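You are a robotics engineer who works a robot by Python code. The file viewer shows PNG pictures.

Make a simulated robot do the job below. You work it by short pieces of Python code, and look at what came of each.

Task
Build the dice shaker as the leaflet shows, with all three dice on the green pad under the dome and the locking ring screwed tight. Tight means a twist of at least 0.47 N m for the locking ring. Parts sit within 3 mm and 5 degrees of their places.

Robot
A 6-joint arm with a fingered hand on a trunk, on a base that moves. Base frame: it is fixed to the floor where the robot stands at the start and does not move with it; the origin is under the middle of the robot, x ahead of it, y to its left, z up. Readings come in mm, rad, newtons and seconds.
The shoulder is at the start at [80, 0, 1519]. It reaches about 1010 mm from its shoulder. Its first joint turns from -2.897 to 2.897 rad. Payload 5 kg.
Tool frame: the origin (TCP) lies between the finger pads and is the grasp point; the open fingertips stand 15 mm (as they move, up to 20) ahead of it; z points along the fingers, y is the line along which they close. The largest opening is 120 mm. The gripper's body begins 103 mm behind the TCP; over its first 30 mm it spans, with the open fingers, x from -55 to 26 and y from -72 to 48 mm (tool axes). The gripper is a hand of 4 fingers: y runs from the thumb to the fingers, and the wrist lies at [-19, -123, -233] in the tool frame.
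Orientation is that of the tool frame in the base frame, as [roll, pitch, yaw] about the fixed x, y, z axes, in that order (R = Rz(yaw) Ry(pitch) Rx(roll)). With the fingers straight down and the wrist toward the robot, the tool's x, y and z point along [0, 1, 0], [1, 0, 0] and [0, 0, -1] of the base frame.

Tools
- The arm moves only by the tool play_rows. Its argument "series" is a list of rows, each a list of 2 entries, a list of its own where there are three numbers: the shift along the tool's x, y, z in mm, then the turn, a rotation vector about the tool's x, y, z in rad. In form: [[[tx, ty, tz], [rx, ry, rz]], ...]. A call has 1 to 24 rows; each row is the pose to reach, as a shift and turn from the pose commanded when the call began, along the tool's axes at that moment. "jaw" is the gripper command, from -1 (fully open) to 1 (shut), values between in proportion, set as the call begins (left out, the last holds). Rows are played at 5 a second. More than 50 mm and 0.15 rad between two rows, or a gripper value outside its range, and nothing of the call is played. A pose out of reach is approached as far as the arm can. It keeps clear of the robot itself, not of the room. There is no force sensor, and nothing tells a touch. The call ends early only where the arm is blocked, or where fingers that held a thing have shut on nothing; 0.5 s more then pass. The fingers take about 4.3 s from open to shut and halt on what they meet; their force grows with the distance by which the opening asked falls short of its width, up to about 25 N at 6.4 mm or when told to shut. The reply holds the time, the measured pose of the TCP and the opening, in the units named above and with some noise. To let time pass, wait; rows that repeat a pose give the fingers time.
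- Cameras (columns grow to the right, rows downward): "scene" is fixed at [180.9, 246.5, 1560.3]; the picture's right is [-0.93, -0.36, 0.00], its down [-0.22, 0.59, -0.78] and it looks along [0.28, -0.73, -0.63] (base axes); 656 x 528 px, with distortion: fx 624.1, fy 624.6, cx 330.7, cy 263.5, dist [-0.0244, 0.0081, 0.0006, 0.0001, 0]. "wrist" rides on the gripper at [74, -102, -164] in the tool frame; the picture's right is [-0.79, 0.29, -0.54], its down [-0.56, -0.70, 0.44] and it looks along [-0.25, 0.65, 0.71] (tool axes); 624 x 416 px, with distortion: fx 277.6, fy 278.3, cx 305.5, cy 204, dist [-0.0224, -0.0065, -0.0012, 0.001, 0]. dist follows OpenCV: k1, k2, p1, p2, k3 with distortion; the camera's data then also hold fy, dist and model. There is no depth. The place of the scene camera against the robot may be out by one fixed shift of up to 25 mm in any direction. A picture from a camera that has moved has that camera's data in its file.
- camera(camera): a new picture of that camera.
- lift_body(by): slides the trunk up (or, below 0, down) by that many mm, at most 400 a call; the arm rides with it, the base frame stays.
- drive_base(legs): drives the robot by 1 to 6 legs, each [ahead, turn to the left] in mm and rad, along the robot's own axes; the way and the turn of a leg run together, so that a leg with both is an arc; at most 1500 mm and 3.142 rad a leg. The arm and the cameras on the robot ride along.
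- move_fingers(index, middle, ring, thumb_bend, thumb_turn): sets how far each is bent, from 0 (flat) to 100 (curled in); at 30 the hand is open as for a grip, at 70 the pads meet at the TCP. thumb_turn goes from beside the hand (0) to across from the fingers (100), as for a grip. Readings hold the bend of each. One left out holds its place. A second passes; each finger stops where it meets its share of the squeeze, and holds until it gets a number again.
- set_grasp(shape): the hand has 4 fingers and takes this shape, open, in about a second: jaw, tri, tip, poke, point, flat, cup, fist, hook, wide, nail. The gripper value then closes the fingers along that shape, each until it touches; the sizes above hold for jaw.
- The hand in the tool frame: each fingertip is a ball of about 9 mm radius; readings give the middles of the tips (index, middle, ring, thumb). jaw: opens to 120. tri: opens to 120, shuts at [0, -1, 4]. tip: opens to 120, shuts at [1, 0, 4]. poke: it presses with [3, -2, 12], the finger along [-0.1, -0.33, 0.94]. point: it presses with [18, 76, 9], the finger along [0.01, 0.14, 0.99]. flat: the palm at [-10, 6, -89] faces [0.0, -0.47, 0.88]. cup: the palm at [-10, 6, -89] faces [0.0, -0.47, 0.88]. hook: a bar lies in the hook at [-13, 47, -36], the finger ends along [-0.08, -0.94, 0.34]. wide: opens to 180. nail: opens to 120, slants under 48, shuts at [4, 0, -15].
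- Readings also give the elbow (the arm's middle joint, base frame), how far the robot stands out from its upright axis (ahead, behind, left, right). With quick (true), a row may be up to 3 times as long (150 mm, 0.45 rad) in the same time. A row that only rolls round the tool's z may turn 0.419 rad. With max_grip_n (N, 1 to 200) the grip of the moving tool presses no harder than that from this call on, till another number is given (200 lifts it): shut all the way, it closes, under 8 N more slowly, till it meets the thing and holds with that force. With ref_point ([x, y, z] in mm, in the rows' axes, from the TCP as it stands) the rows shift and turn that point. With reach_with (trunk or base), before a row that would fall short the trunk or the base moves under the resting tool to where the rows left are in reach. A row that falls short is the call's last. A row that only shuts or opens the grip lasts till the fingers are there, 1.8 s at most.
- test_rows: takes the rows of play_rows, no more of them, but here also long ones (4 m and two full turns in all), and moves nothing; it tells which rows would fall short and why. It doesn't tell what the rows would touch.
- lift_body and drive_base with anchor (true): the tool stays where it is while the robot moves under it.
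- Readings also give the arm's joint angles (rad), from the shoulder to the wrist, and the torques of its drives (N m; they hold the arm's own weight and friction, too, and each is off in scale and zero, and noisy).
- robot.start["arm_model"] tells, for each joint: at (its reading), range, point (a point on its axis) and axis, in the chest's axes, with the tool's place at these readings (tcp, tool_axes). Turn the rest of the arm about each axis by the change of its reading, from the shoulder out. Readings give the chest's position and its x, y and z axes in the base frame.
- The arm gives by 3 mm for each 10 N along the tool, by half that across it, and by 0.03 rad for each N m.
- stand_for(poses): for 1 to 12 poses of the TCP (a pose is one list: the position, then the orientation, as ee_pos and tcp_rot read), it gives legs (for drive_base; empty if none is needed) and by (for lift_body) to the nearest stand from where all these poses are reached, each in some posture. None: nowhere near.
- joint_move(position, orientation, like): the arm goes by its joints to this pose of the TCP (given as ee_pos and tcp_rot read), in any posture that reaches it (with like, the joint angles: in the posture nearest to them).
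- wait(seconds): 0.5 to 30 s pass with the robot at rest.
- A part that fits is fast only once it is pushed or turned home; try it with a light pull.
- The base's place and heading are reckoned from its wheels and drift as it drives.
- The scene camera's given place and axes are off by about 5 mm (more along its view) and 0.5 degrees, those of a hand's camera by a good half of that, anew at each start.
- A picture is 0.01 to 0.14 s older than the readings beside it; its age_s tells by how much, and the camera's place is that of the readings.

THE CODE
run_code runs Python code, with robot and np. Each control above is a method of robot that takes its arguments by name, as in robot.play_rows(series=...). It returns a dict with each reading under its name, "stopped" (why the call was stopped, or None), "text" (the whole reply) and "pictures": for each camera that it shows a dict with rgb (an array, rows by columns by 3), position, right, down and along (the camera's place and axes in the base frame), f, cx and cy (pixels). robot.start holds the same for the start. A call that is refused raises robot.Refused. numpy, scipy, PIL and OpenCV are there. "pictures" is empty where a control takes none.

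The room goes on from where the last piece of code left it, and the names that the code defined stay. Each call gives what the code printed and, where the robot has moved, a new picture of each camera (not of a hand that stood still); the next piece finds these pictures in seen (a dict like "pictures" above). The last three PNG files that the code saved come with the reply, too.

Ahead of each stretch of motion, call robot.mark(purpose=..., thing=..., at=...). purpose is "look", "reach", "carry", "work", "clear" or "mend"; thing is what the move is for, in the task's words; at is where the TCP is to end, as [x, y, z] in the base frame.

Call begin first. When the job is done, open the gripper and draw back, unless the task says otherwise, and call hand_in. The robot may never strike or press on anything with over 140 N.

Request:
begin()

```text
The code runs in /workdir/runs/start0.
t: 0.0
ee_pos: [216.3, -554.9, 1132.5]
tcp_rot: [3.141, 0.001, 1.571]
grip_width: 119.5
shape: jaw
bend: [30.0, 30.0, 30.0, 30.0, 97.0]
fingertips: [[7.7, 68.4, 4.2], [-14.2, 69.1, 5.0], [-36.0, 69.0, 0.0], [-0.3, -69.1, 2.0]]
joint angles: [1.548, 0.623, 0.0, 1.525, 0.728, -2.011, -1.182]
joint torques: [-0.13, 26.43, -0.55, 7.07, 0.98, 0.57, 0.23]
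elbow: [88.0, -269.8, 1211.2]
trunk travel left (down, up): [-798.0, 42.0]
robot x, y, heading: [1.1, -0.5, -0.001]
stands out: [308.0, 296.0, 338.0, 629.0]
chest position: [-0.5, 0.6, 1518.5]
chest axes: [[1.0, 0.0, 0.0], [0.0, 1.0, 0.0002], [0.0, -0.0002, 1.0]]
at 0 s; pictures: scene, wrist
```

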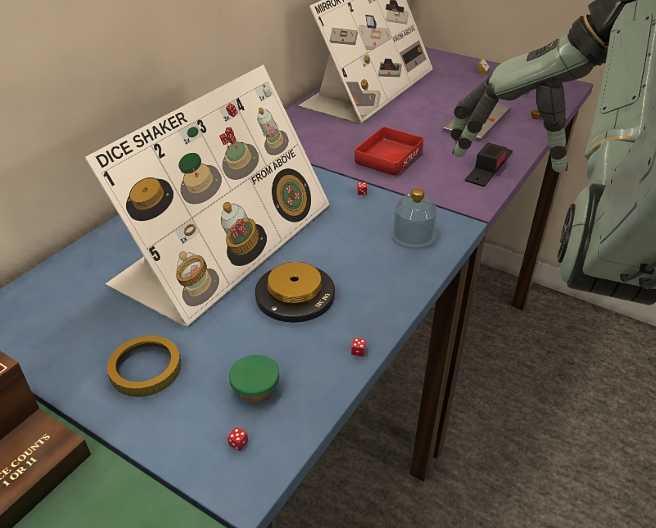

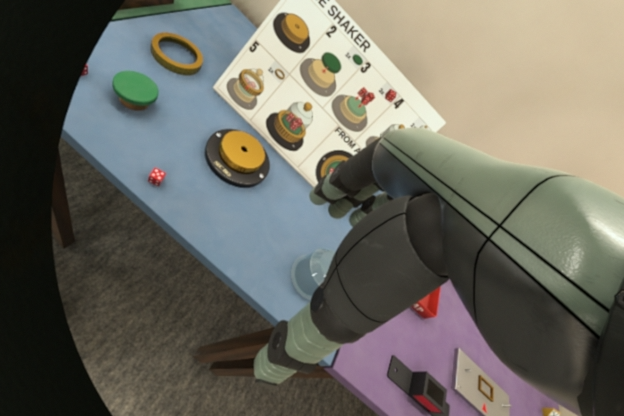

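```python
from PIL import Image
import cv2
S=robot.start
for k,v in S.items():
    if k!='pictures': print(k,v)
for c,p in S['pictures'].items():
    print(c,{k:v for k,v in p.items() if k!='rgb'})
def crop(p,box,s,name):
    im=Image.fromarray(p['rgb']).crop(box)
    im=im.resize((int(im.width*s),int(im.height*s)),Image.LANCZOS); im.save(name)
crop(S['pictures']['scene'],(80,55,340,335),4,'a.png')
crop(S['pictures']['scene'],(90,170,450,470),3.3,'b.png')
crop(S['pictures']['wrist'],(60,0,450,310),3,'c.png')
```

```text
stopped None
text t: 0.0
ee_pos: [216.3, -554.9, 1132.5]
tcp_rot: [3.141, 0.001, 1.571]
grip_width: 119.5
shape: jaw
bend: [30.0, 30.0, 30.0, 30.0, 97.0]
fingertips: [[7.7, 68.4, 4.2], [-14.2, 69.1, 5.0], [-36.0, 69.0, 0.0], [-0.3, -69.1, 2.0]]
joint angles: [1.548, 0.623, 0.0, 1.525, 0.728, -2.011, -1.182]
joint torques: [-0.13, 26.43, -0.55, 7.07, 0.98, 0.57, 0.23]
elbow: [88.0, -269.8, 1211.2]
trunk travel left (down, up): [-798.0, 42.0]
robot x, y, heading: [1.1, -0.5, -0.001]
stands out: [308.0, 296.0, 338.0, 629.0]
chest position: [-0.5, 0.6, 1518.5]
chest axes: [[1.0, 0.0, 0.0], [0.0, 1.0, 0.0002], [0.0, -0.0002, 1.0]]
t 0.0
ee_pos [216.3, -554.9, 1132.5]
tcp_rot [3.141, 0.001, 1.571]
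grip_width 119.5
shape jaw
bend [30.0, 30.0, 30.0, 30.0, 97.0]
fingertips [[7.7, 68.4, 4.2], [-14.2, 69.1, 5.0], [-36.0, 69.0, 0.0], [-0.3, -69.1, 2.0]]
joint angles [1.548, 0.623, 0.0, 1.525, 0.728, -2.011, -1.182]
joint torques [-0.13, 26.43, -0.55, 7.07, 0.98, 0.57, 0.23]
elbow [88.0, -269.8, 1211.2]
trunk travel left (down, up) [-798.0, 42.0]
robot x, y, heading [1.1, -0.5, -0.001]
stands out [308.0, 296.0, 338.0, 629.0]
chest position [-0.5, 0.6, 1518.5]
chest axes [[1.0, 0.0, 0.0], [0.0, 1.0, 0.0002], [0.0, -0.0002, 1.0]]
arm_model {'at': [1.54863, 0.62343, 0.0, 1.52577, 0.72728, -2.0101, -1.18106], 'range': [[-2.86234, 2.86234], [-1.15192, 2.16421], [0.0, 0.0], [0.03491, 2.56563], [-2.86234, 2.86234], [-2.00713, 2.00713], [-3.00197, 3.00197]], 'point': [[79.9, 0.3, 105.1], [79.9, 0.3, 0.1], [81.5, -71.0, -99.1], [85.9, -268.8, -307.8], [88.4, -381.0, -280.8], [92.7, -574.5, -154.4], [134.8, -574.5, -210.3]], 'axis': [[0.0, -0.0002, -1.0], [-0.9998, -0.0221, 0.0], [0.0, 0.0, 0.0], [-0.9998, -0.0221, 0.0], [0.0185, -0.8371, 0.5468], [-0.7388, -0.3799, -0.5567], [0.6019, -0.0003, -0.7986]], 'slides': [False, False, False, False, False, False, False], 'tcp': [215.6, -555.1, -387.4], 'tool_axes': [[0.0001, 1.0, -0.0003], [1.0, -0.0001, 0.0001], [0.0001, -0.0003, -1.0]]}
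scene {'position': array([ 180.9,  246.5, 1560.3]), 'right': array([-0.9342, -0.3567,  0.    ]), 'down': array([-0.224 ,  0.5866, -0.7783]), 'along': array([ 0.2777, -0.7271, -0.6279]), 'f': 624.1, 'cx': 330.7, 'cy': 263.5, 'fy': 624.6, 'dist': array([-0.0244,  0.0081,  0.0006,  0.0001,  0.    ]), 'model': 'radial', 'age_s': 0.111}
wrist {'position': array([ 113.6, -483.4, 1296.5]), 'right': array([ 0.2874, -0.7893,  0.5424]), 'down': array([-0.7004, -0.5595, -0.4431]), 'along': array([ 0.6533, -0.2525, -0.7137]), 'f': 277.6, 'cx': 305.5, 'cy': 204.0, 'fy': 278.3, 'dist': array([-0.0224, -0.0065, -0.0012,  0.001 ,  0.    ]), 'model': 'radial', 'age_s': 0.128}
at 0 s; pictures: a.png, b.png, c.png
```

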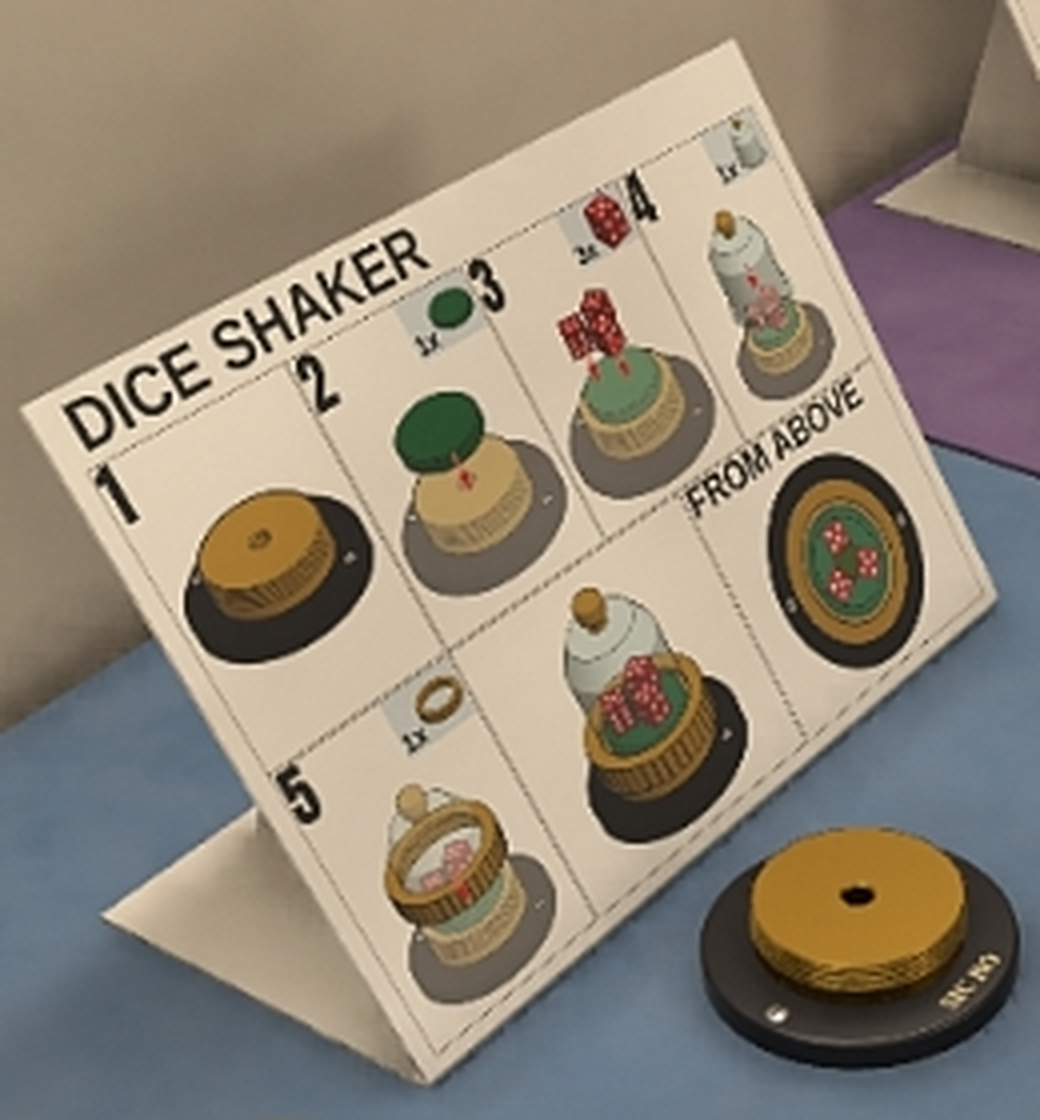

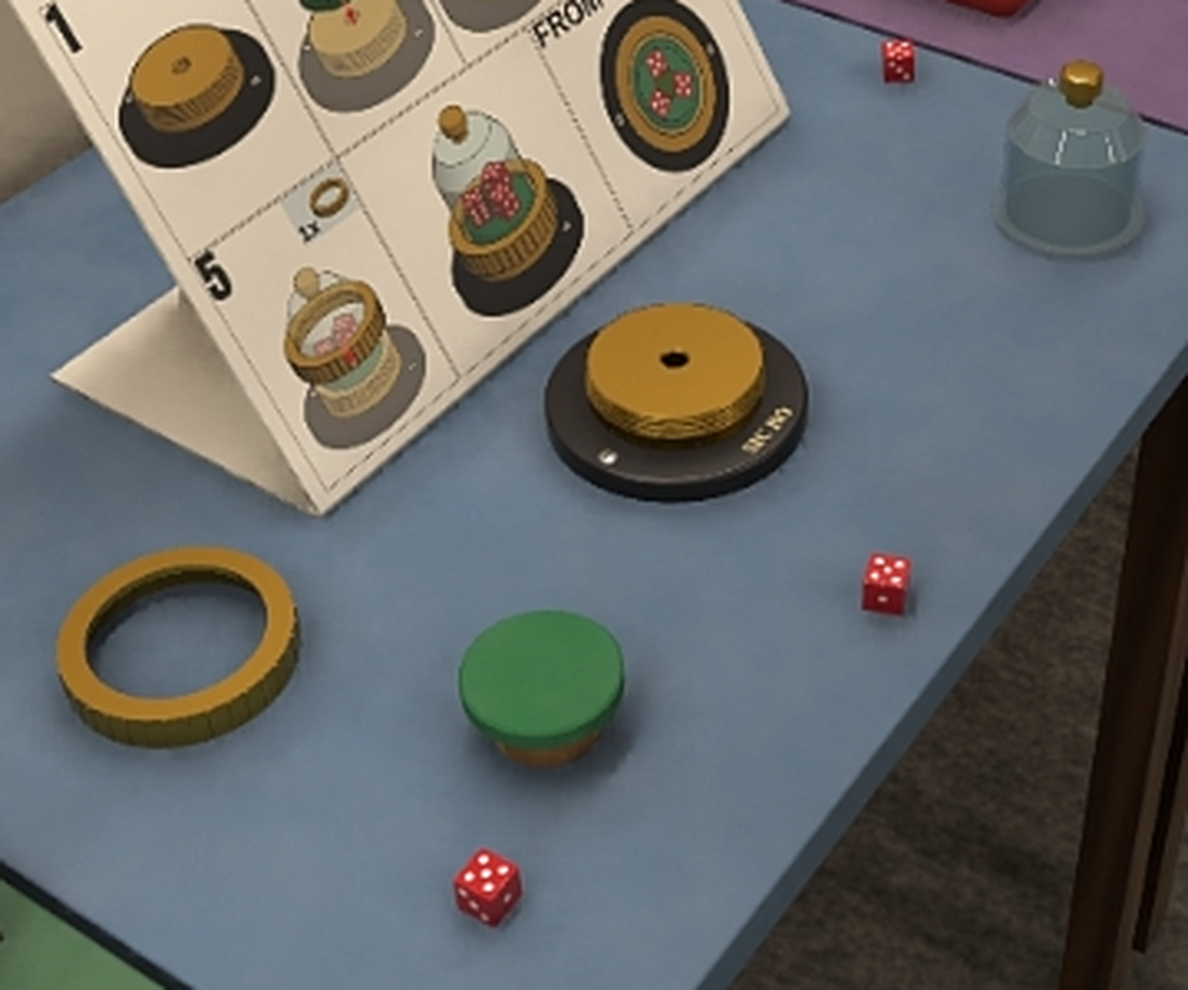

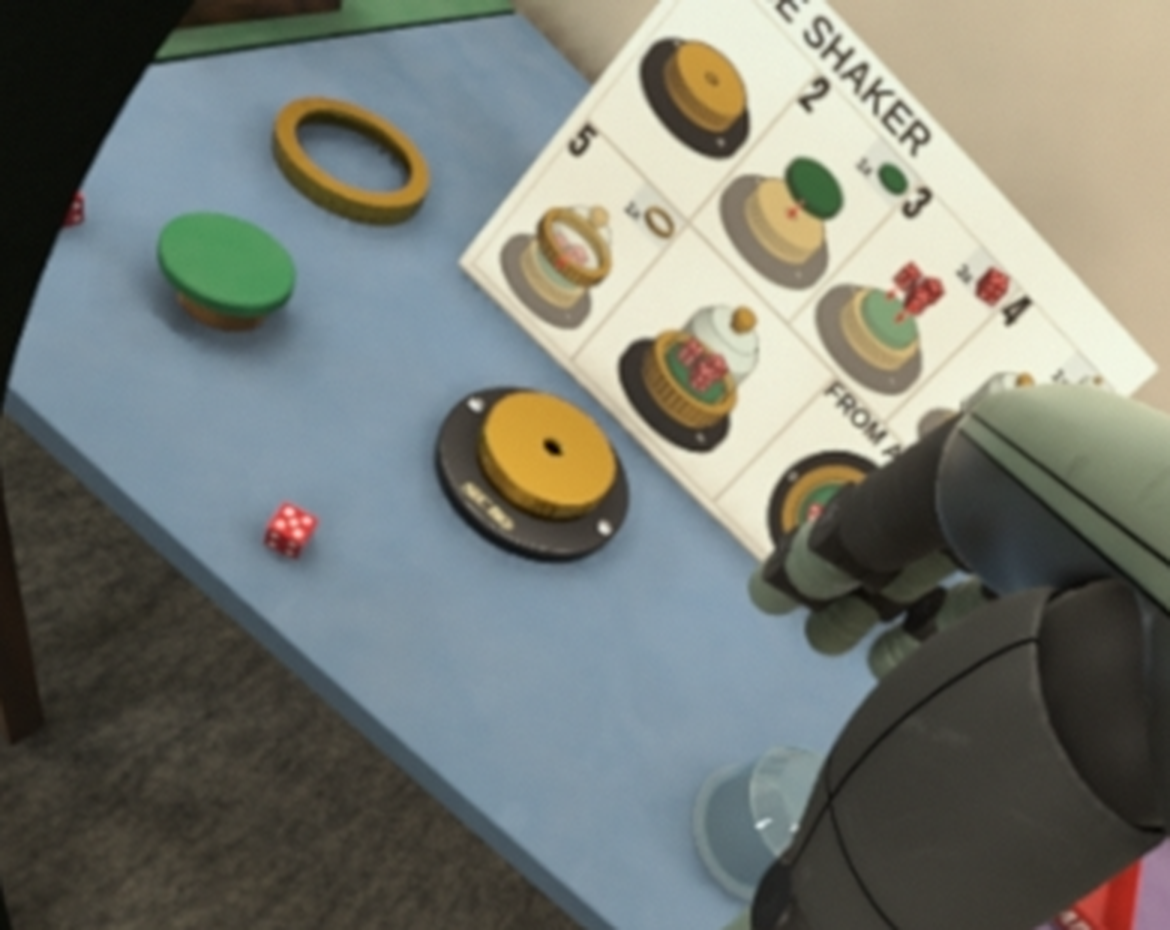

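```python
from scipy.spatial.transform import Rotation as Rot
from scipy.optimize import least_squares
from PIL import ImageDraw
np.set_printoptions(precision=2,suppress=True,linewidth=150)
def snap(c,n=6):
    ps=[robot.camera(camera=c)['pictures'][c] for i in range(n)]
    p=dict(ps[-1]); p['f32']=np.mean([q['rgb'].astype(np.float32) for q in ps],0); p['rgb']=p['f32'].round().astype(np.uint8)
    for k in ['position','right','down','along']: p[k]=np.mean([q[k] for q in ps],0)
    return p
def KK(p): return np.array([[p['f'],0,p['cx']],[0,p['fy'],p['cy']],[0,0,1.]])
def RC(p):
    R=np.array([p['right'],p['down'],p['along']],float); u,s,vt=np.linalg.svd(R); return u@vt
def proj(p,X):
    X=np.atleast_2d(np.array(X,float)); Xc=(X-p['position'])@RC(p).T
    uv,_=cv2.projectPoints(Xc,np.zeros(3),np.zeros(3),KK(p),np.array(p['dist'],float)); return uv[:,0]
def ray(p,uv):
    n=cv2.undistortPoints(np.array([[uv]],float),KK(p),np.array(p['dist'],float))[0,0]
    d=RC(p).T@np.array([n[0],n[1],1]); return d/np.linalg.norm(d)
def onz(p,uv,z):
    d=ray(p,uv); return p['position']+d*(z-p['position'][2])/d[2]
def tri(obs):
    A=np.zeros((3,3));b=np.zeros(3)
    for p,uv in obs:
        d=ray(p,uv);M=np.eye(3)-np.outer(d,d);A+=M;b+=M@p['position']
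    X=np.linalg.solve(A,b)
    return X,[float(np.linalg.norm(np.cross(X-p['position'],ray(p,uv))).round(1)) for p,uv in obs]
r=robot.camera(camera='scene'); print(r.keys(), r['text'])
s0=snap('scene',10); w0=snap('wrist',10)
def fb(u,v): return (90+u/3.3-.5,170+v/3.3-.5)
def fc(u,v): return (60+u/3-.5,v/3-.5)
for n,a,b in [('hole',(675,358),(552,446)),('screw',(608,457),(476,404)),('pad',(541,673),(227,258)),('ring',(177,633),(352,152)),('die2',(887,569),(293,519)),('leaf corner',(322,514),(460,263))]:
    print(n,tri([(s0,fb(*a)),(w0,fc(*b))]))
crop(s0,(245,245,345,335),10,'a.png')
crop(s0,(95,320,295,460),6,'b.png')
crop(s0,(345,170,450,260),10,'c.png')
```

```text
dict_keys(['stopped', 'text', 'taken', 'pictures']) taken
hole (array([ 514.58, -464.75,  892.68]), [4.5, 4.5])
screw (array([ 526.42, -408.34,  870.53]), [4.5, 4.5])
pad (array([ 485.17, -256.72,  891.6 ]), [4.9, 4.9])
ring (array([ 652.91, -230.77,  875.84]), [5.4, 5.4])
die2 (array([ 372.28, -380.19,  877.46]), [4.6, 4.6])
leaf corner (array([ 642.32, -330.92,  862.09]), [4.4, 4.4])
at 0 s; pictures: a.png, b.png, c.png
```

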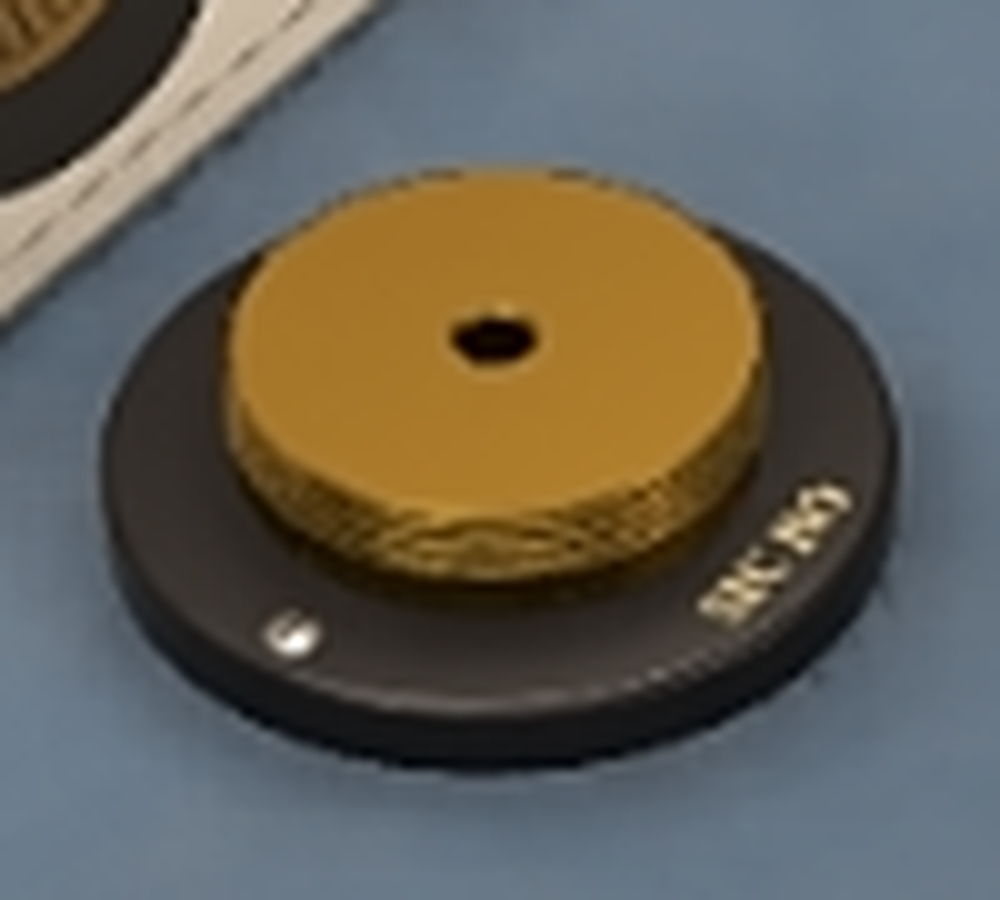

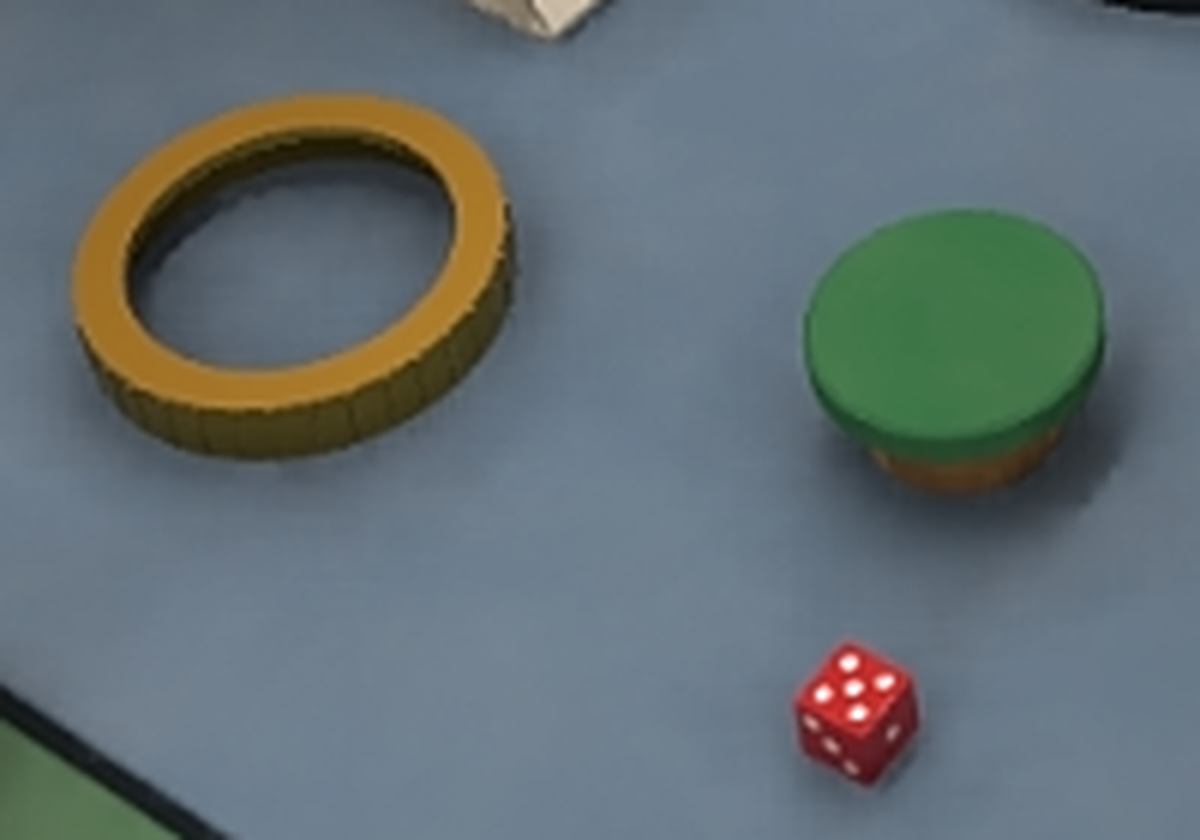

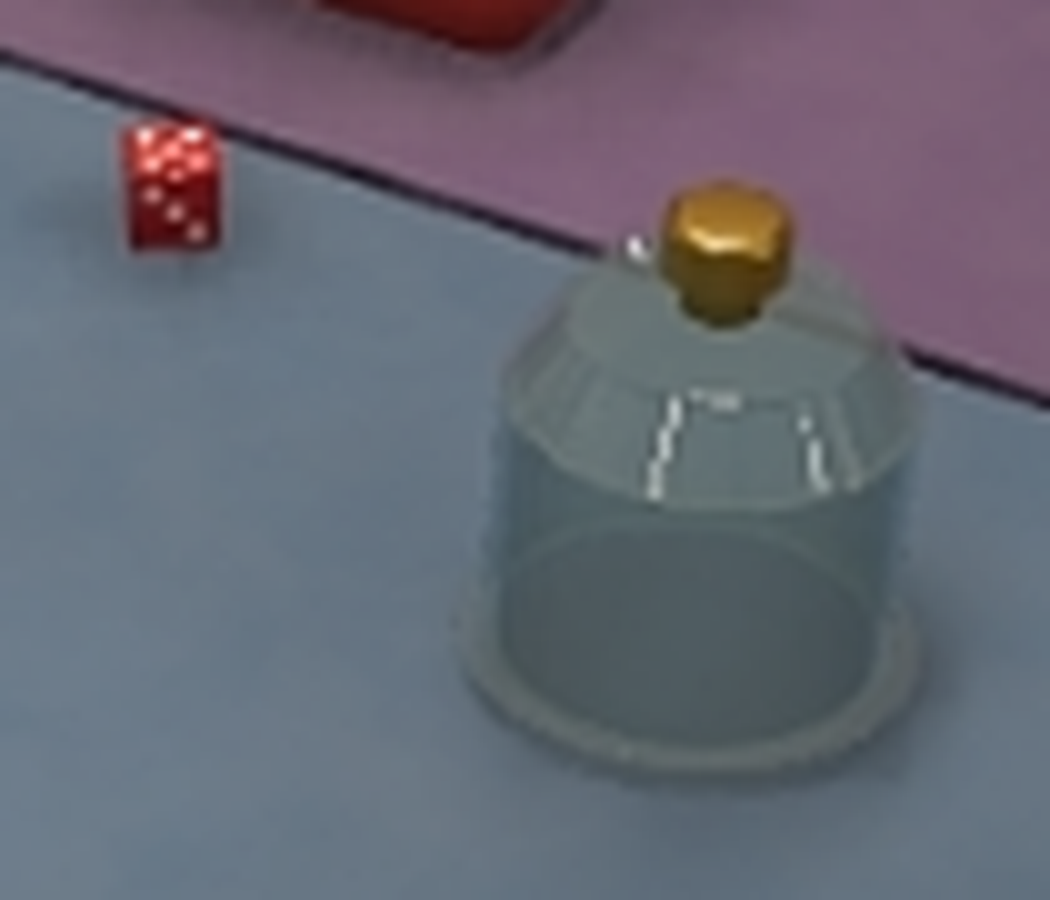

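```python
def Rof(rpy): return Rot.from_euler('xyz',rpy).as_matrix()
def tips(r): return np.array(r['ee_pos'])+np.array(r['fingertips'])@Rof(r['tcp_rot']).T
def view(p,box,s,name,pts=None,curves=None,grid=None,gamma=1.0):
    a=p['rgb']
    if gamma!=1: a=(255*(a/255.)**gamma).astype(np.uint8)
    im=Image.fromarray(a).crop(box); im=im.resize((int(im.width*s),int(im.height*s)),Image.BICUBIC)
    d=ImageDraw.Draw(im)
    f=lambda q:((q[0]+.5-box[0])*s,(q[1]+.5-box[1])*s)
    if pts is not None:
        for q in pts:
            x,y=f(q); d.line((x-5,y,x+5,y),fill=(255,255,0)); d.line((x,y-5,x,y+5),fill=(255,255,0))
    if curves is not None:
        for c in curves:
            for q in c:
                x,y=f(q); d.ellipse((x-1,y-1,x+1,y+1),fill=(255,0,255))
    im.save(name)
def ball(p,X,r,n=24):
    d=X-p['position']; d/=np.linalg.norm(d); a=np.cross(d,[0,0,1.]); a/=np.linalg.norm(a); b=np.cross(d,a)
    t=np.linspace(0,2*np.pi,n,endpoint=False)[:,None]
    return proj(p,X+r*(np.cos(t)*a+np.sin(t)*b))
T=tips(S); print(T)
view(s0,(430,20,620,190),6,'a.png',proj(s0,T),[ball(s0,t,9) for t in T])
view(w0,(230,150,480,400),4.5,'b.png',proj(w0,T),[ball(w0,t,9) for t in T])
for n,uv,z in [('die1',(237.0,434.2),876),('die3',(362,184.5),876),('dome',(414,233),860),('leafR',(329,205),860),('leafL',(187,326),860),('leaf back',(106,284),860),('table corner',(487,223),860),('table edge',(258,527),860)]:
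    print(n,onz(s0,uv,z))
print(tri([(s0,(263.5,64.5)),(w0,(445.5,122))]))
AM=S['arm_model']
def fk(q,chest=np.array([0,0,1518.5])):
    R=np.eye(3);t=np.zeros(3);pts=[];axs=[]
    for i in range(7):
        a=np.array(AM['axis'][i]);p=np.array(AM['point'][i])
        pts.append(R@p+t+chest);axs.append(R@a)
        Ri=Rot.from_rotvec(a*(q[i]-AM['at'][i])).as_matrix()
        t=t+R@(p-Ri@p);R=R@Ri
    return R@np.array(AM['tcp'])+t+chest,R@np.array(AM['tool_axes']).T,np.array(pts),np.array(axs)
print(fk(S['joint angles']))
```

```text
[[ 284.7  -547.19 1128.33]
 [ 285.41 -569.09 1127.56]
 [ 285.31 -590.89 1132.58]
 [ 147.2  -555.22 1130.46]]
die1 [ 471.29 -170.78  876.  ]
die3 [ 515.85 -812.46  876.  ]
dome [ 375.43 -707.31  860.  ]
leafR [ 560.96 -739.11  860.  ]
leafL [ 647.83 -334.96  860.  ]
leaf back [ 832.18 -373.99  860.  ]
table corner [ 251.1  -790.26  860.  ]
table edge [394.54 -73.13 860.  ]
(array([ 702.99, -769.31, 1118.56]), [2.0, 2.0])
(array([ 215.97, -554.56, 1130.67]), array([[-0.,  1.,  0.],
       [ 1.,  0.,  0.],
       [ 0.,  0., -1.]]), array([[  79.9 ,    0.3 , 1623.6 ],
       [  79.9 ,    0.3 , 1518.6 ],
       [  81.54,  -70.96, 1419.37],
       [  86.07, -268.66, 1210.58],
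       [  88.64, -380.89, 1237.45],
       [  93.06, -574.54, 1363.62],
       [ 135.18, -574.37, 1307.73]]), array([[ 0.  , -0.  , -1.  ],
       [-1.  , -0.02,  0.  ],
       [ 0.  ,  0.  ,  0.  ],
       [-1.  , -0.02,  0.  ],
       [ 0.02, -0.84,  0.55],
       [-0.74, -0.38, -0.56],
       [ 0.6 ,  0.  , -0.8 ]]))
at 0 s; pictures: a.png, b.png
```

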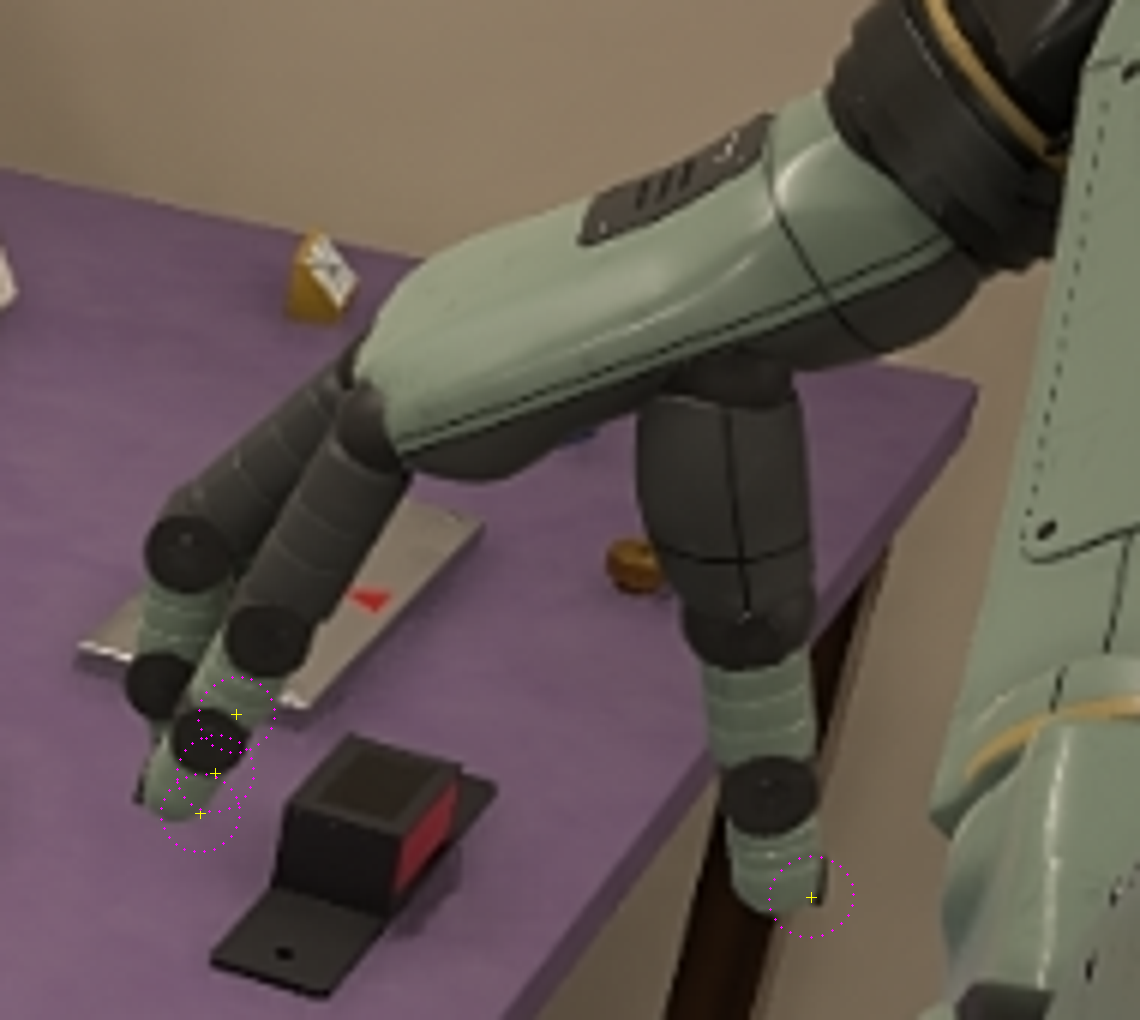

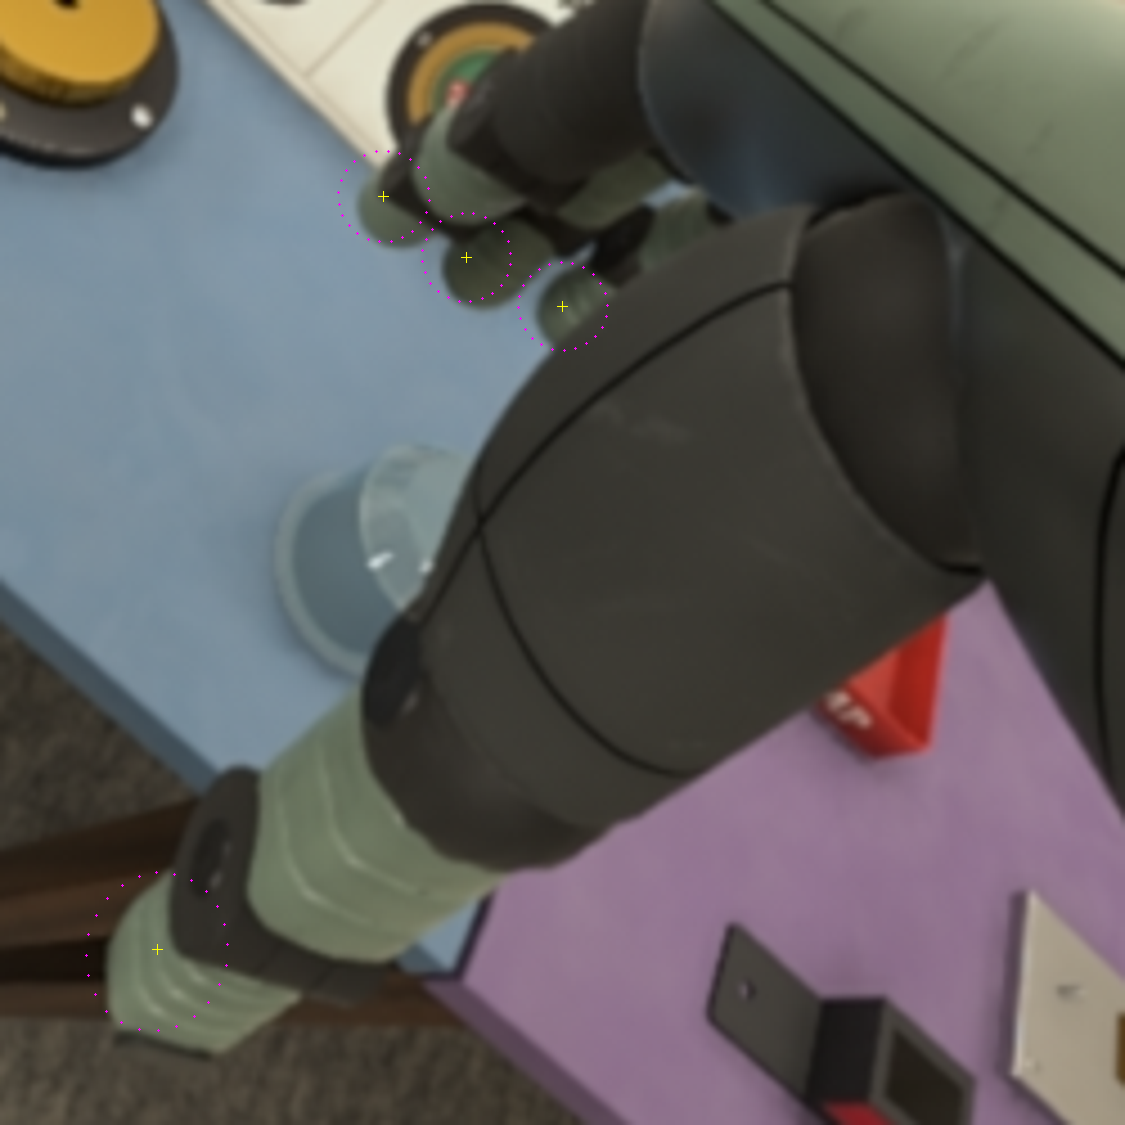

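```python
RNG=np.array(AM['range']); IDX=[0,1,3,4,5,6]
def Rdown(psi,pitch=0,roll=0):
    # psi: heading (deg) of tool y in the base frame
    R0=np.array([[0,1,0],[1,0,0],[0,0,-1.]]).T
    return Rot.from_euler('z',psi,degrees=True).as_matrix()@R0@Rot.from_euler('xy',[pitch,roll],degrees=True).as_matrix()
def ik(P,R,q0,chest=np.array([0,0,1518.5])):
    def res(x):
        q=np.zeros(7);q[IDX]=x;p,Rr,_,_=fk(q,chest)
        return np.r_[(p-P),300*Rot.from_matrix(Rr@R.T).as_rotvec()]
    x0=np.clip(np.array(q0)[IDX],RNG[IDX,0]+1e-3,RNG[IDX,1]-1e-3)
    s=least_squares(res,x0,bounds=(RNG[IDX,0],RNG[IDX,1]),max_nfev=60)
    q=np.zeros(7);q[IDX]=s.x
    return q,np.linalg.norm(s.fun)
q0=np.array(S['joint angles'])
for n,P in [('pad',(480,-257,890)),('base',(510,-465,900)),('base hi',(510,-465,1040)),('ring',(648,-231,870)),('die1',(466,-170,870)),('die2',(368,-380,870)),('die3',(510,-812,870)),('dome',(370,-707,950))]:
    print(n)
    for sg in (1,-1):
        q=q0.copy()
        for psi in range(0,sg*151,sg*30):
            q,e=ik(np.array(P,float),Rdown(psi),q)
            if sg==-1 and psi==0: continue
            print('  ',psi,q,round(e,1),'elbow',fk(q)[2][3].round())
```

```text
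pad
   0 [ 0.78  0.03  0.    1.69  0.46 -1.26 -0.83] 0.0 elbow [ 115.  -35. 1113.]
   30 [ 0.84  0.18  0.    1.5   0.63 -1.53 -1.34] 0.0 elbow [ 154.  -82. 1125.]
   60 [ 0.81  0.35  0.    1.26  0.63 -1.77 -1.78] 0.0 elbow [ 200. -126. 1149.]
   90 [ 0.74  0.5   0.    1.02  0.5  -1.94 -2.22] 0.0 elbow [ 249. -153. 1180.]
   120 [ 0.64  0.62  0.    0.79  0.27 -2.01 -2.69] 4.6 elbow [ 296. -160. 1211.]
   150 [ 0.49  0.68  0.    0.68  0.02 -2.01 -3.  ] 37.6 elbow [ 330. -135. 1225.]
   -30 [ 0.64 -0.06  0.    1.79  0.08 -1.08 -0.13] 0.0 elbow [  90.   -7. 1110.]
   -60 [ 0.46 -0.05  0.    1.77 -0.37 -1.19  0.63] 0.0 elbow [  96.   -8. 1110.]
   -90 [ 0.34  0.06  0.    1.65 -0.61 -1.48  1.22] 0.0 elbow [ 138.  -20. 1114.]
   -120 [ 0.31  0.21  0.    1.45 -0.64 -1.78  1.69] 0.0 elbow [ 199.  -37. 1129.]
   -150 [ 0.35  0.38  0.    1.21 -0.53 -1.99  2.15] 0.0 elbow [ 256.  -63. 1155.]
base
   0 [ 1.01  0.52  0.    1.01  0.57 -1.21 -1.12] 0.0 elbow [ 206. -199. 1184.]
   30 [ 1.02  0.82  0.    0.46  0.67 -1.32 -1.73] 0.0 elbow [ 249. -276. 1269.]
   60 [ 0.98  0.97  0.    0.21  0.57 -1.43 -2.18] 35.0 elbow [ 278. -297. 1319.]
   90 [ 0.92  0.99  0.    0.21  0.37 -1.59 -2.55] 63.0 elbow [ 300. -287. 1328.]
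   120 [ 0.84  1.    0.    0.21  0.13 -1.68 -2.95] 74.6 elbow [ 324. -270. 1332.]
   150 [ 0.67  1.06  0.    0.03 -0.16 -1.57 -3.  ] 116.4 elbow [ 374. -231. 1353.]
   -30 [ 0.93  0.37  0.    1.26  0.28 -1.04 -0.48] 0.0 elbow [ 190. -147. 1153.]
   -60 [ 0.81  0.33  0.    1.32 -0.17 -1.02  0.28] 0.0 elbow [ 196. -121. 1146.]
   -90 [ 0.69  0.4   0.    1.21 -0.52 -1.21  0.96] 0.0 elbow [ 229. -124. 1158.]
   -120 [ 0.63  0.57  0.    0.92 -0.65 -1.44  1.53] 0.0 elbow [ 284. -150. 1198.]
   -150 [ 0.63  0.94  0.    0.21 -0.59 -1.45  2.14] 6.1 elbow [ 363. -208. 1310.]
base hi
   0 [ 1.01  0.54  0.    1.39  0.53 -1.55 -0.91] 0.0 elbow [ 210. -204. 1189.]
   30 [ 1.02  0.72  0.    1.07  0.65 -1.73 -1.42] 0.0 elbow [ 235. -253. 1238.]
   60 [ 0.99  0.98  0.    0.56  0.59 -1.81 -1.97] 0.0 elbow [ 278. -299. 1323.]
   90 [ 0.92  1.16  0.    0.21  0.39 -1.83 -2.48] 21.8 elbow [ 316. -308. 1390.]
   120 [ 0.84  1.17  0.    0.21  0.14 -1.93 -2.92] 34.4 elbow [ 341. -289. 1394.]
   150 [ 0.68  1.23  0.    0.03 -0.12 -1.83 -3.  ] 102.8 elbow [ 389. -249. 1419.]
   -30 [ 0.93  0.42  0.    1.59  0.24 -1.41 -0.37] 0.0 elbow [ 200. -161. 1163.]
   -60 [ 0.81  0.38  0.    1.65 -0.14 -1.4   0.22] 0.0 elbow [ 210. -136. 1156.]
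   -90 [ 0.69  0.44  0.    1.56 -0.48 -1.55  0.77] 0.0 elbow [ 241. -134. 1167.]
   -120 [ 0.63  0.58  0.    1.32 -0.66 -1.77  1.28] 0.0 elbow [ 286. -151. 1199.]
   -150 [ 0.63  0.77  0.    0.97 -0.64 -1.95  1.81] 0.0 elbow [ 331. -184. 1254.]
ring
   0 [ 0.51  0.34  0.    1.22  0.36 -1.   -0.62] 0.0 elbow [ 230.  -84. 1147.]
   30 [ 0.58  0.51  0.    0.95  0.61 -1.2  -1.26] 0.0 elbow [ 273. -126. 1181.]
   60 [ 0.59  0.89  0.    0.21  0.69 -1.23 -1.91] 1.8 elbow [ 364. -188. 1293.]
   90 [ 0.54  0.93  0.    0.21  0.54 -1.43 -2.26] 38.9 elbow [ 379. -179. 1305.]
   120 [ 0.47  0.95  0.    0.21  0.33 -1.57 -2.63] 63.7 elbow [ 395. -159. 1313.]
   150 [ 0.38  0.95  0.    0.22  0.08 -1.65 -3.  ] 72.3 elbow [ 410. -131. 1315.]
   -30 [ 0.39  0.28  0.    1.31 -0.1  -0.94  0.16] 0.0 elbow [ 217.  -56. 1138.]
   -60 [ 0.27  0.33  0.    1.23 -0.49 -1.12  0.9 ] 0.0 elbow [ 242.  -44. 1146.]
   -90 [ 0.19  0.49  0.    0.98 -0.65 -1.37  1.48] 0.0 elbow [ 301.  -43. 1177.]
   -120 [ 0.19  0.83  0.    0.35 -0.61 -1.44  2.07] 0.0 elbow [ 400.  -60. 1271.]
   -150 [ 0.23  0.92  0.    0.21 -0.42 -1.55  2.48] 36.4 elbow [ 419.  -79. 1304.]
die1
   0 [ 0.62 -0.14  0.    1.8   0.4  -1.15 -0.69] 0.0 elbow [  66.   11. 1110.]
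   30 [ 0.71  0.    0.    1.66  0.61 -1.44 -1.25] 0.0 elbow [ 110.  -25. 1112.]
   60 [ 0.7   0.16  0.    1.46  0.64 -1.72 -1.68] 0.0 elbow [ 160.  -67. 1123.]
   90 [ 0.63  0.31  0.    1.26  0.55 -1.93 -2.1 ] 0.0 elbow [ 210.  -94. 1143.]
   120 [ 0.52  0.44  0.    1.02  0.35 -2.01 -2.55] 15.3 elbow [ 261. -103. 1167.]
   150 [ 0.4   0.54  0.    0.81  0.08 -2.01 -3.  ] 28.9 elbow [ 304.  -95. 1190.]
   -30 [ 0.44 -0.2   0.    1.86 -0.06 -1.02  0.1 ] 0.0 elbow [  40.   19. 1112.]
   -60 [ 0.23 -0.16  0.    1.82 -0.48 -1.23  0.88] 0.0 elbow [  55.    6. 1110.]
   -90 [ 0.13 -0.03  0.    1.69 -0.64 -1.57  1.41] 0.0 elbow [ 107.   -3. 1111.]
   -120 [ 0.12  0.13  0.    1.5  -0.62 -1.86  1.86] 0.0 elbow [ 172.  -11. 1120.]
   -150 [ 0.19  0.28  0.    1.27 -0.46 -2.01  2.32] 12.7 elbow [ 228.  -29. 1139.]
die2
   0 [ 1.18  0.13  0.    1.51  0.6  -1.39 -1.21] 0.0 elbow [ 115.  -84. 1120.]
   30 [ 1.18  0.3   0.    1.27  0.64 -1.65 -1.67] 0.0 elbow [ 140. -145. 1141.]
   60 [ 1.11  0.47  0.    1.01  0.54 -1.84 -2.11] 0.0 elbow [ 176. -195. 1173.]
   90 [ 1.02  0.61  0.    0.77  0.34 -1.93 -2.56] 0.0 elbow [ 217. -225. 1206.]
   120 [ 0.92  0.66  0.    0.67  0.09 -1.97 -3.  ] 0.2 elbow [ 251. -222. 1221.]
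   150 [ 0.7   0.92  0.    0.03 -0.19 -1.63 -3.  ] 97.2 elbow [ 346. -223. 1303.]
   -30 [ 1.1  -0.01  0.    1.67  0.37 -1.12 -0.64] 0.0 elbow [  96.  -31. 1111.]
   -60 [ 0.93 -0.07  0.    1.73 -0.08 -1.02  0.13] 0.0 elbow [  86.   -8. 1110.]
   -90 [ 0.76 -0.02  0.    1.68 -0.48 -1.22  0.87] 0.0 elbow [ 102.  -21. 1111.]
   -120 [ 0.67  0.11  0.    1.53 -0.64 -1.54  1.41] 0.0 elbow [ 145.  -51. 1118.]
   -150 [ 0.67  0.28  0.    1.31 -0.61 -1.81  1.87] 0.0 elbow [ 197.  -92. 1138.]
die3
   0 [ 1.19  0.99  0.    0.21  0.72 -0.73 -1.56] 188.2 elbow [ 216. -335. 1328.]
   30 [ 1.19  1.02  0.    0.21  0.66 -0.96 -1.97] 226.1 elbow [ 217. -340. 1339.]
   60 [ 1.16  1.05  0.    0.21  0.5  -1.16 -2.36] 259.3 elbow [ 227. -341. 1349.]
   90 [ 1.12  1.07  0.    0.21  0.27 -1.3  -2.77] 279.8 elbow [ 244. -337. 1356.]
   120 [ 1.03  1.07  0.    0.2  -0.03 -1.34 -3.  ] 287.5 elbow [ 275. -321. 1357.]
   150 [ 0.9   1.08  0.    0.03 -0.44 -1.15 -3.  ] 311.3 elbow [ 316. -294. 1360.]
   -30 [ 1.16  0.97  0.    0.21  0.59 -0.5  -1.01] 154.8 elbow [ 224. -327. 1320.]
   -60 [ 1.11  0.96  0.    0.21  0.02 -0.37 -0.06] 136.0 elbow [ 239. -317. 1316.]
   -90 [ 1.05  0.96  0.    0.21 -0.57 -0.5   0.93] 139.0 elbow [ 258. -307. 1316.]
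   -120 [ 1.    0.97  0.    0.21 -0.72 -0.74  1.49] 162.5 elbow [ 273. -302. 1322.]
   -150 [ 0.98  1.    0.    0.21 -0.67 -0.98  1.89] 198.0 elbow [ 283. -301. 1331.]
dome
   0 [ 1.34  1.04  0.    0.21  0.69 -1.07 -1.6 ] 52.4 elbow [ 166. -360. 1346.]
   30 [ 1.32  1.07  0.    0.21  0.62 -1.3  -2.  ] 95.2 elbow [ 172. -364. 1356.]
   60 [ 1.28  1.09  0.    0.21  0.45 -1.48 -2.39] 129.3 elbow [ 189. -363. 1366.]
   90 [ 1.21  1.11  0.    0.21  0.21 -1.61 -2.81] 147.8 elbow [ 213. -357. 1372.]
   120 [ 1.09  1.12  0.    0.18 -0.06 -1.62 -3.  ] 162.5 elbow [ 256. -340. 1376.]
   150 [ 0.94  1.11  0.    0.03 -0.42 -1.44 -3.  ] 217.9 elbow [ 305. -308. 1372.]
   -30 [ 1.31  1.02  0.    0.21  0.61 -0.82 -1.12] 9.9 elbow [ 174. -354. 1337.]
   -60 [ 1.24  1.08  0.    0.03  0.25 -0.52 -0.37] 17.6 elbow [ 203. -357. 1362.]
   -90 [ 1.13  1.08  0.    0.03 -0.47 -0.6   0.76] 19.4 elbow [ 239. -342. 1362.]
   -120 [ 1.06  1.01  0.    0.21 -0.68 -0.97  1.36] 5.6 elbow [ 260. -319. 1337.]
   -150 [ 1.03  1.04  0.    0.21 -0.67 -1.23  1.8 ] 47.4 elbow [ 271. -317. 1345.]
at 0 s; pictures: none, as the robot has not moved
```

```python
def circ(c,r,n=72,R=None):
    t=np.linspace(0,2*np.pi,n,endpoint=False); P=np.c_[r*np.cos(t),r*np.sin(t),0*t]
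    if R is not None: P=P@R.T
    return P+np.array(c,float)
def fitc(p,uvs,z):
    P=np.array([onz(p,q,z)[:2] for q in uvs])
    s=least_squares(lambda x:np.linalg.norm(P-x[:2],axis=1)-x[2],np.r_[P.mean(0),30]); return s.x,np.abs(s.fun).max().round(2)
def cv_(box,s,L): return [(box[0]+u/s-.5,box[1]+v/s-.5) for u,v in L]
def fitzr(p,uvs,c):
    s=least_squares(lambda x:[np.linalg.norm(onz(p,q,x[0])[:2]-c[:2])-x[1] for q in uvs],[900,30]); return s.x,np.abs(s.fun).max().round(2)
def fitz(p,uv,c,r=0,z0=880):
    s=least_squares(lambda x:[np.linalg.norm(onz(p,uv,x[0])[:2]-c[:2])-r],[z0]); return s.x,s.fun
A=lambda L:cv_((245,245),10,L);B=lambda L:cv_((95,320),6,L);C=lambda L:cv_((345,170),10,L)
b,_=fitc(s0,A([(233,345),(762,335),(500,168),(495,513),(320,475),(680,465),(330,208),(670,205)]),892);print('boss',b,_)
print('foot top',fitzr(s0,A([(101,470),(898,450),(500,715),(250,665),(750,655),(200,295),(800,285)]),b))
print('foot bot',fitzr(s0,A([(108,545),(893,530),(500,772),(250,718),(750,708)]),b))
print('thread bot',fitz(s0,A([(495,582)])[0],b,b[2]))
print('hole',fitc(s0,A([(450,340),(540,338),(495,312),(495,366)]),892))
pd,_=fitc(s0,B([(808,335),(1102,315),(965,209),(945,439),(850,410),(1060,395),(860,245),(1060,240)]),892);print('pad',pd,_)
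print('pad bot',fitz(s0,B([(950,459)])[0],pd,pd[2]))
print('stand',fitzr(s0,B([(870,452),(900,482),(955,492),(1020,475),(1060,435)]),pd))
rg,_=fitc(s0,B([(73,295),(507,210),(330,93),(260,410),(130,380),(420,355),(160,150),(450,125)]),876);print('ring',rg,_)
print('ring in',fitc(s0,B([(125,280),(455,215),(330,126),(260,369),(170,345),(400,320),(190,170)]),876))
print('ring bot',fitz(s0,B([(265,460)])[0],rg,rg[2]))
dm,_=fitc(s0,C([(460,650),(922,660),(700,785),(540,745),(860,750)]),860);print('dome flange',dm,_)
print('dome inner',fitzr(s0,C([(500,630),(880,640),(690,742),(690,520),(560,710),(820,715)]),dm))
print('shoulder',fitzr(s0,C([(502,385),(920,410),(715,510),(580,480),(850,485)]),dm))
print('top',fitzr(s0,C([(570,320),(872,335),(720,402),(620,380),(820,385)]),dm))
print('knob top',fitzr(s0,C([(665,220),(793,222),(730,183),(728,255)]),dm))
print(np.mean([robot.camera(camera='wrist')['pictures']['wrist']['position'] for i in range(3)],0),np.std([robot.camera(camera='wrist')['pictures']['wrist']['position'] for i in range(6)],0))
# leaflet rectified
src=np.float32([(85,156),(263.5,64.5),(329,205),(187,326)])
H=cv2.getPerspectiveTransform(src,np.float32([(0,0),(1260,0),(1260,900),(0,900)]))
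Image.fromarray(cv2.warpPerspective(s0['rgb'],H,(1260,900),flags=cv2.INTER_CUBIC)).save('a.png')
```

```text
boss [ 519.22 -470.09   44.26] 0.65
foot top (array([867.9 ,  66.32]), np.float64(1.34))
foot bot (array([856.37,  66.8 ]), np.float64(0.6))
thread bot (array([877.15]), array([0.]))
hole (array([ 519.22, -469.03,    7.18]), np.float64(0.27))
pad [ 490.23 -260.71   34.45] 0.79
pad bot (array([884.2]), array([0.]))
stand (array([860.36,  24.9 ]), np.float64(0.69))
ring [ 660.02 -236.36   51.67] 0.7
ring in (array([ 660.3 , -236.96,   39.61]), np.float64(0.57))
ring bot (array([858.]), array([0.]))
dome flange [ 375.72 -703.78   43.81] 0.32
dome inner (array([1560.3 ,  970.04]), np.float64(0.0))
shoulder (array([917.63,  38.17]), np.float64(1.43))
top (array([866.09,  90.67]), np.float64(17.21))
knob top (array([955.05,  11.86]), np.float64(0.95))
[ 113.6 -483.4 1296.5] [0. 0. 0.]
at 0 s; pictures: a.png
```

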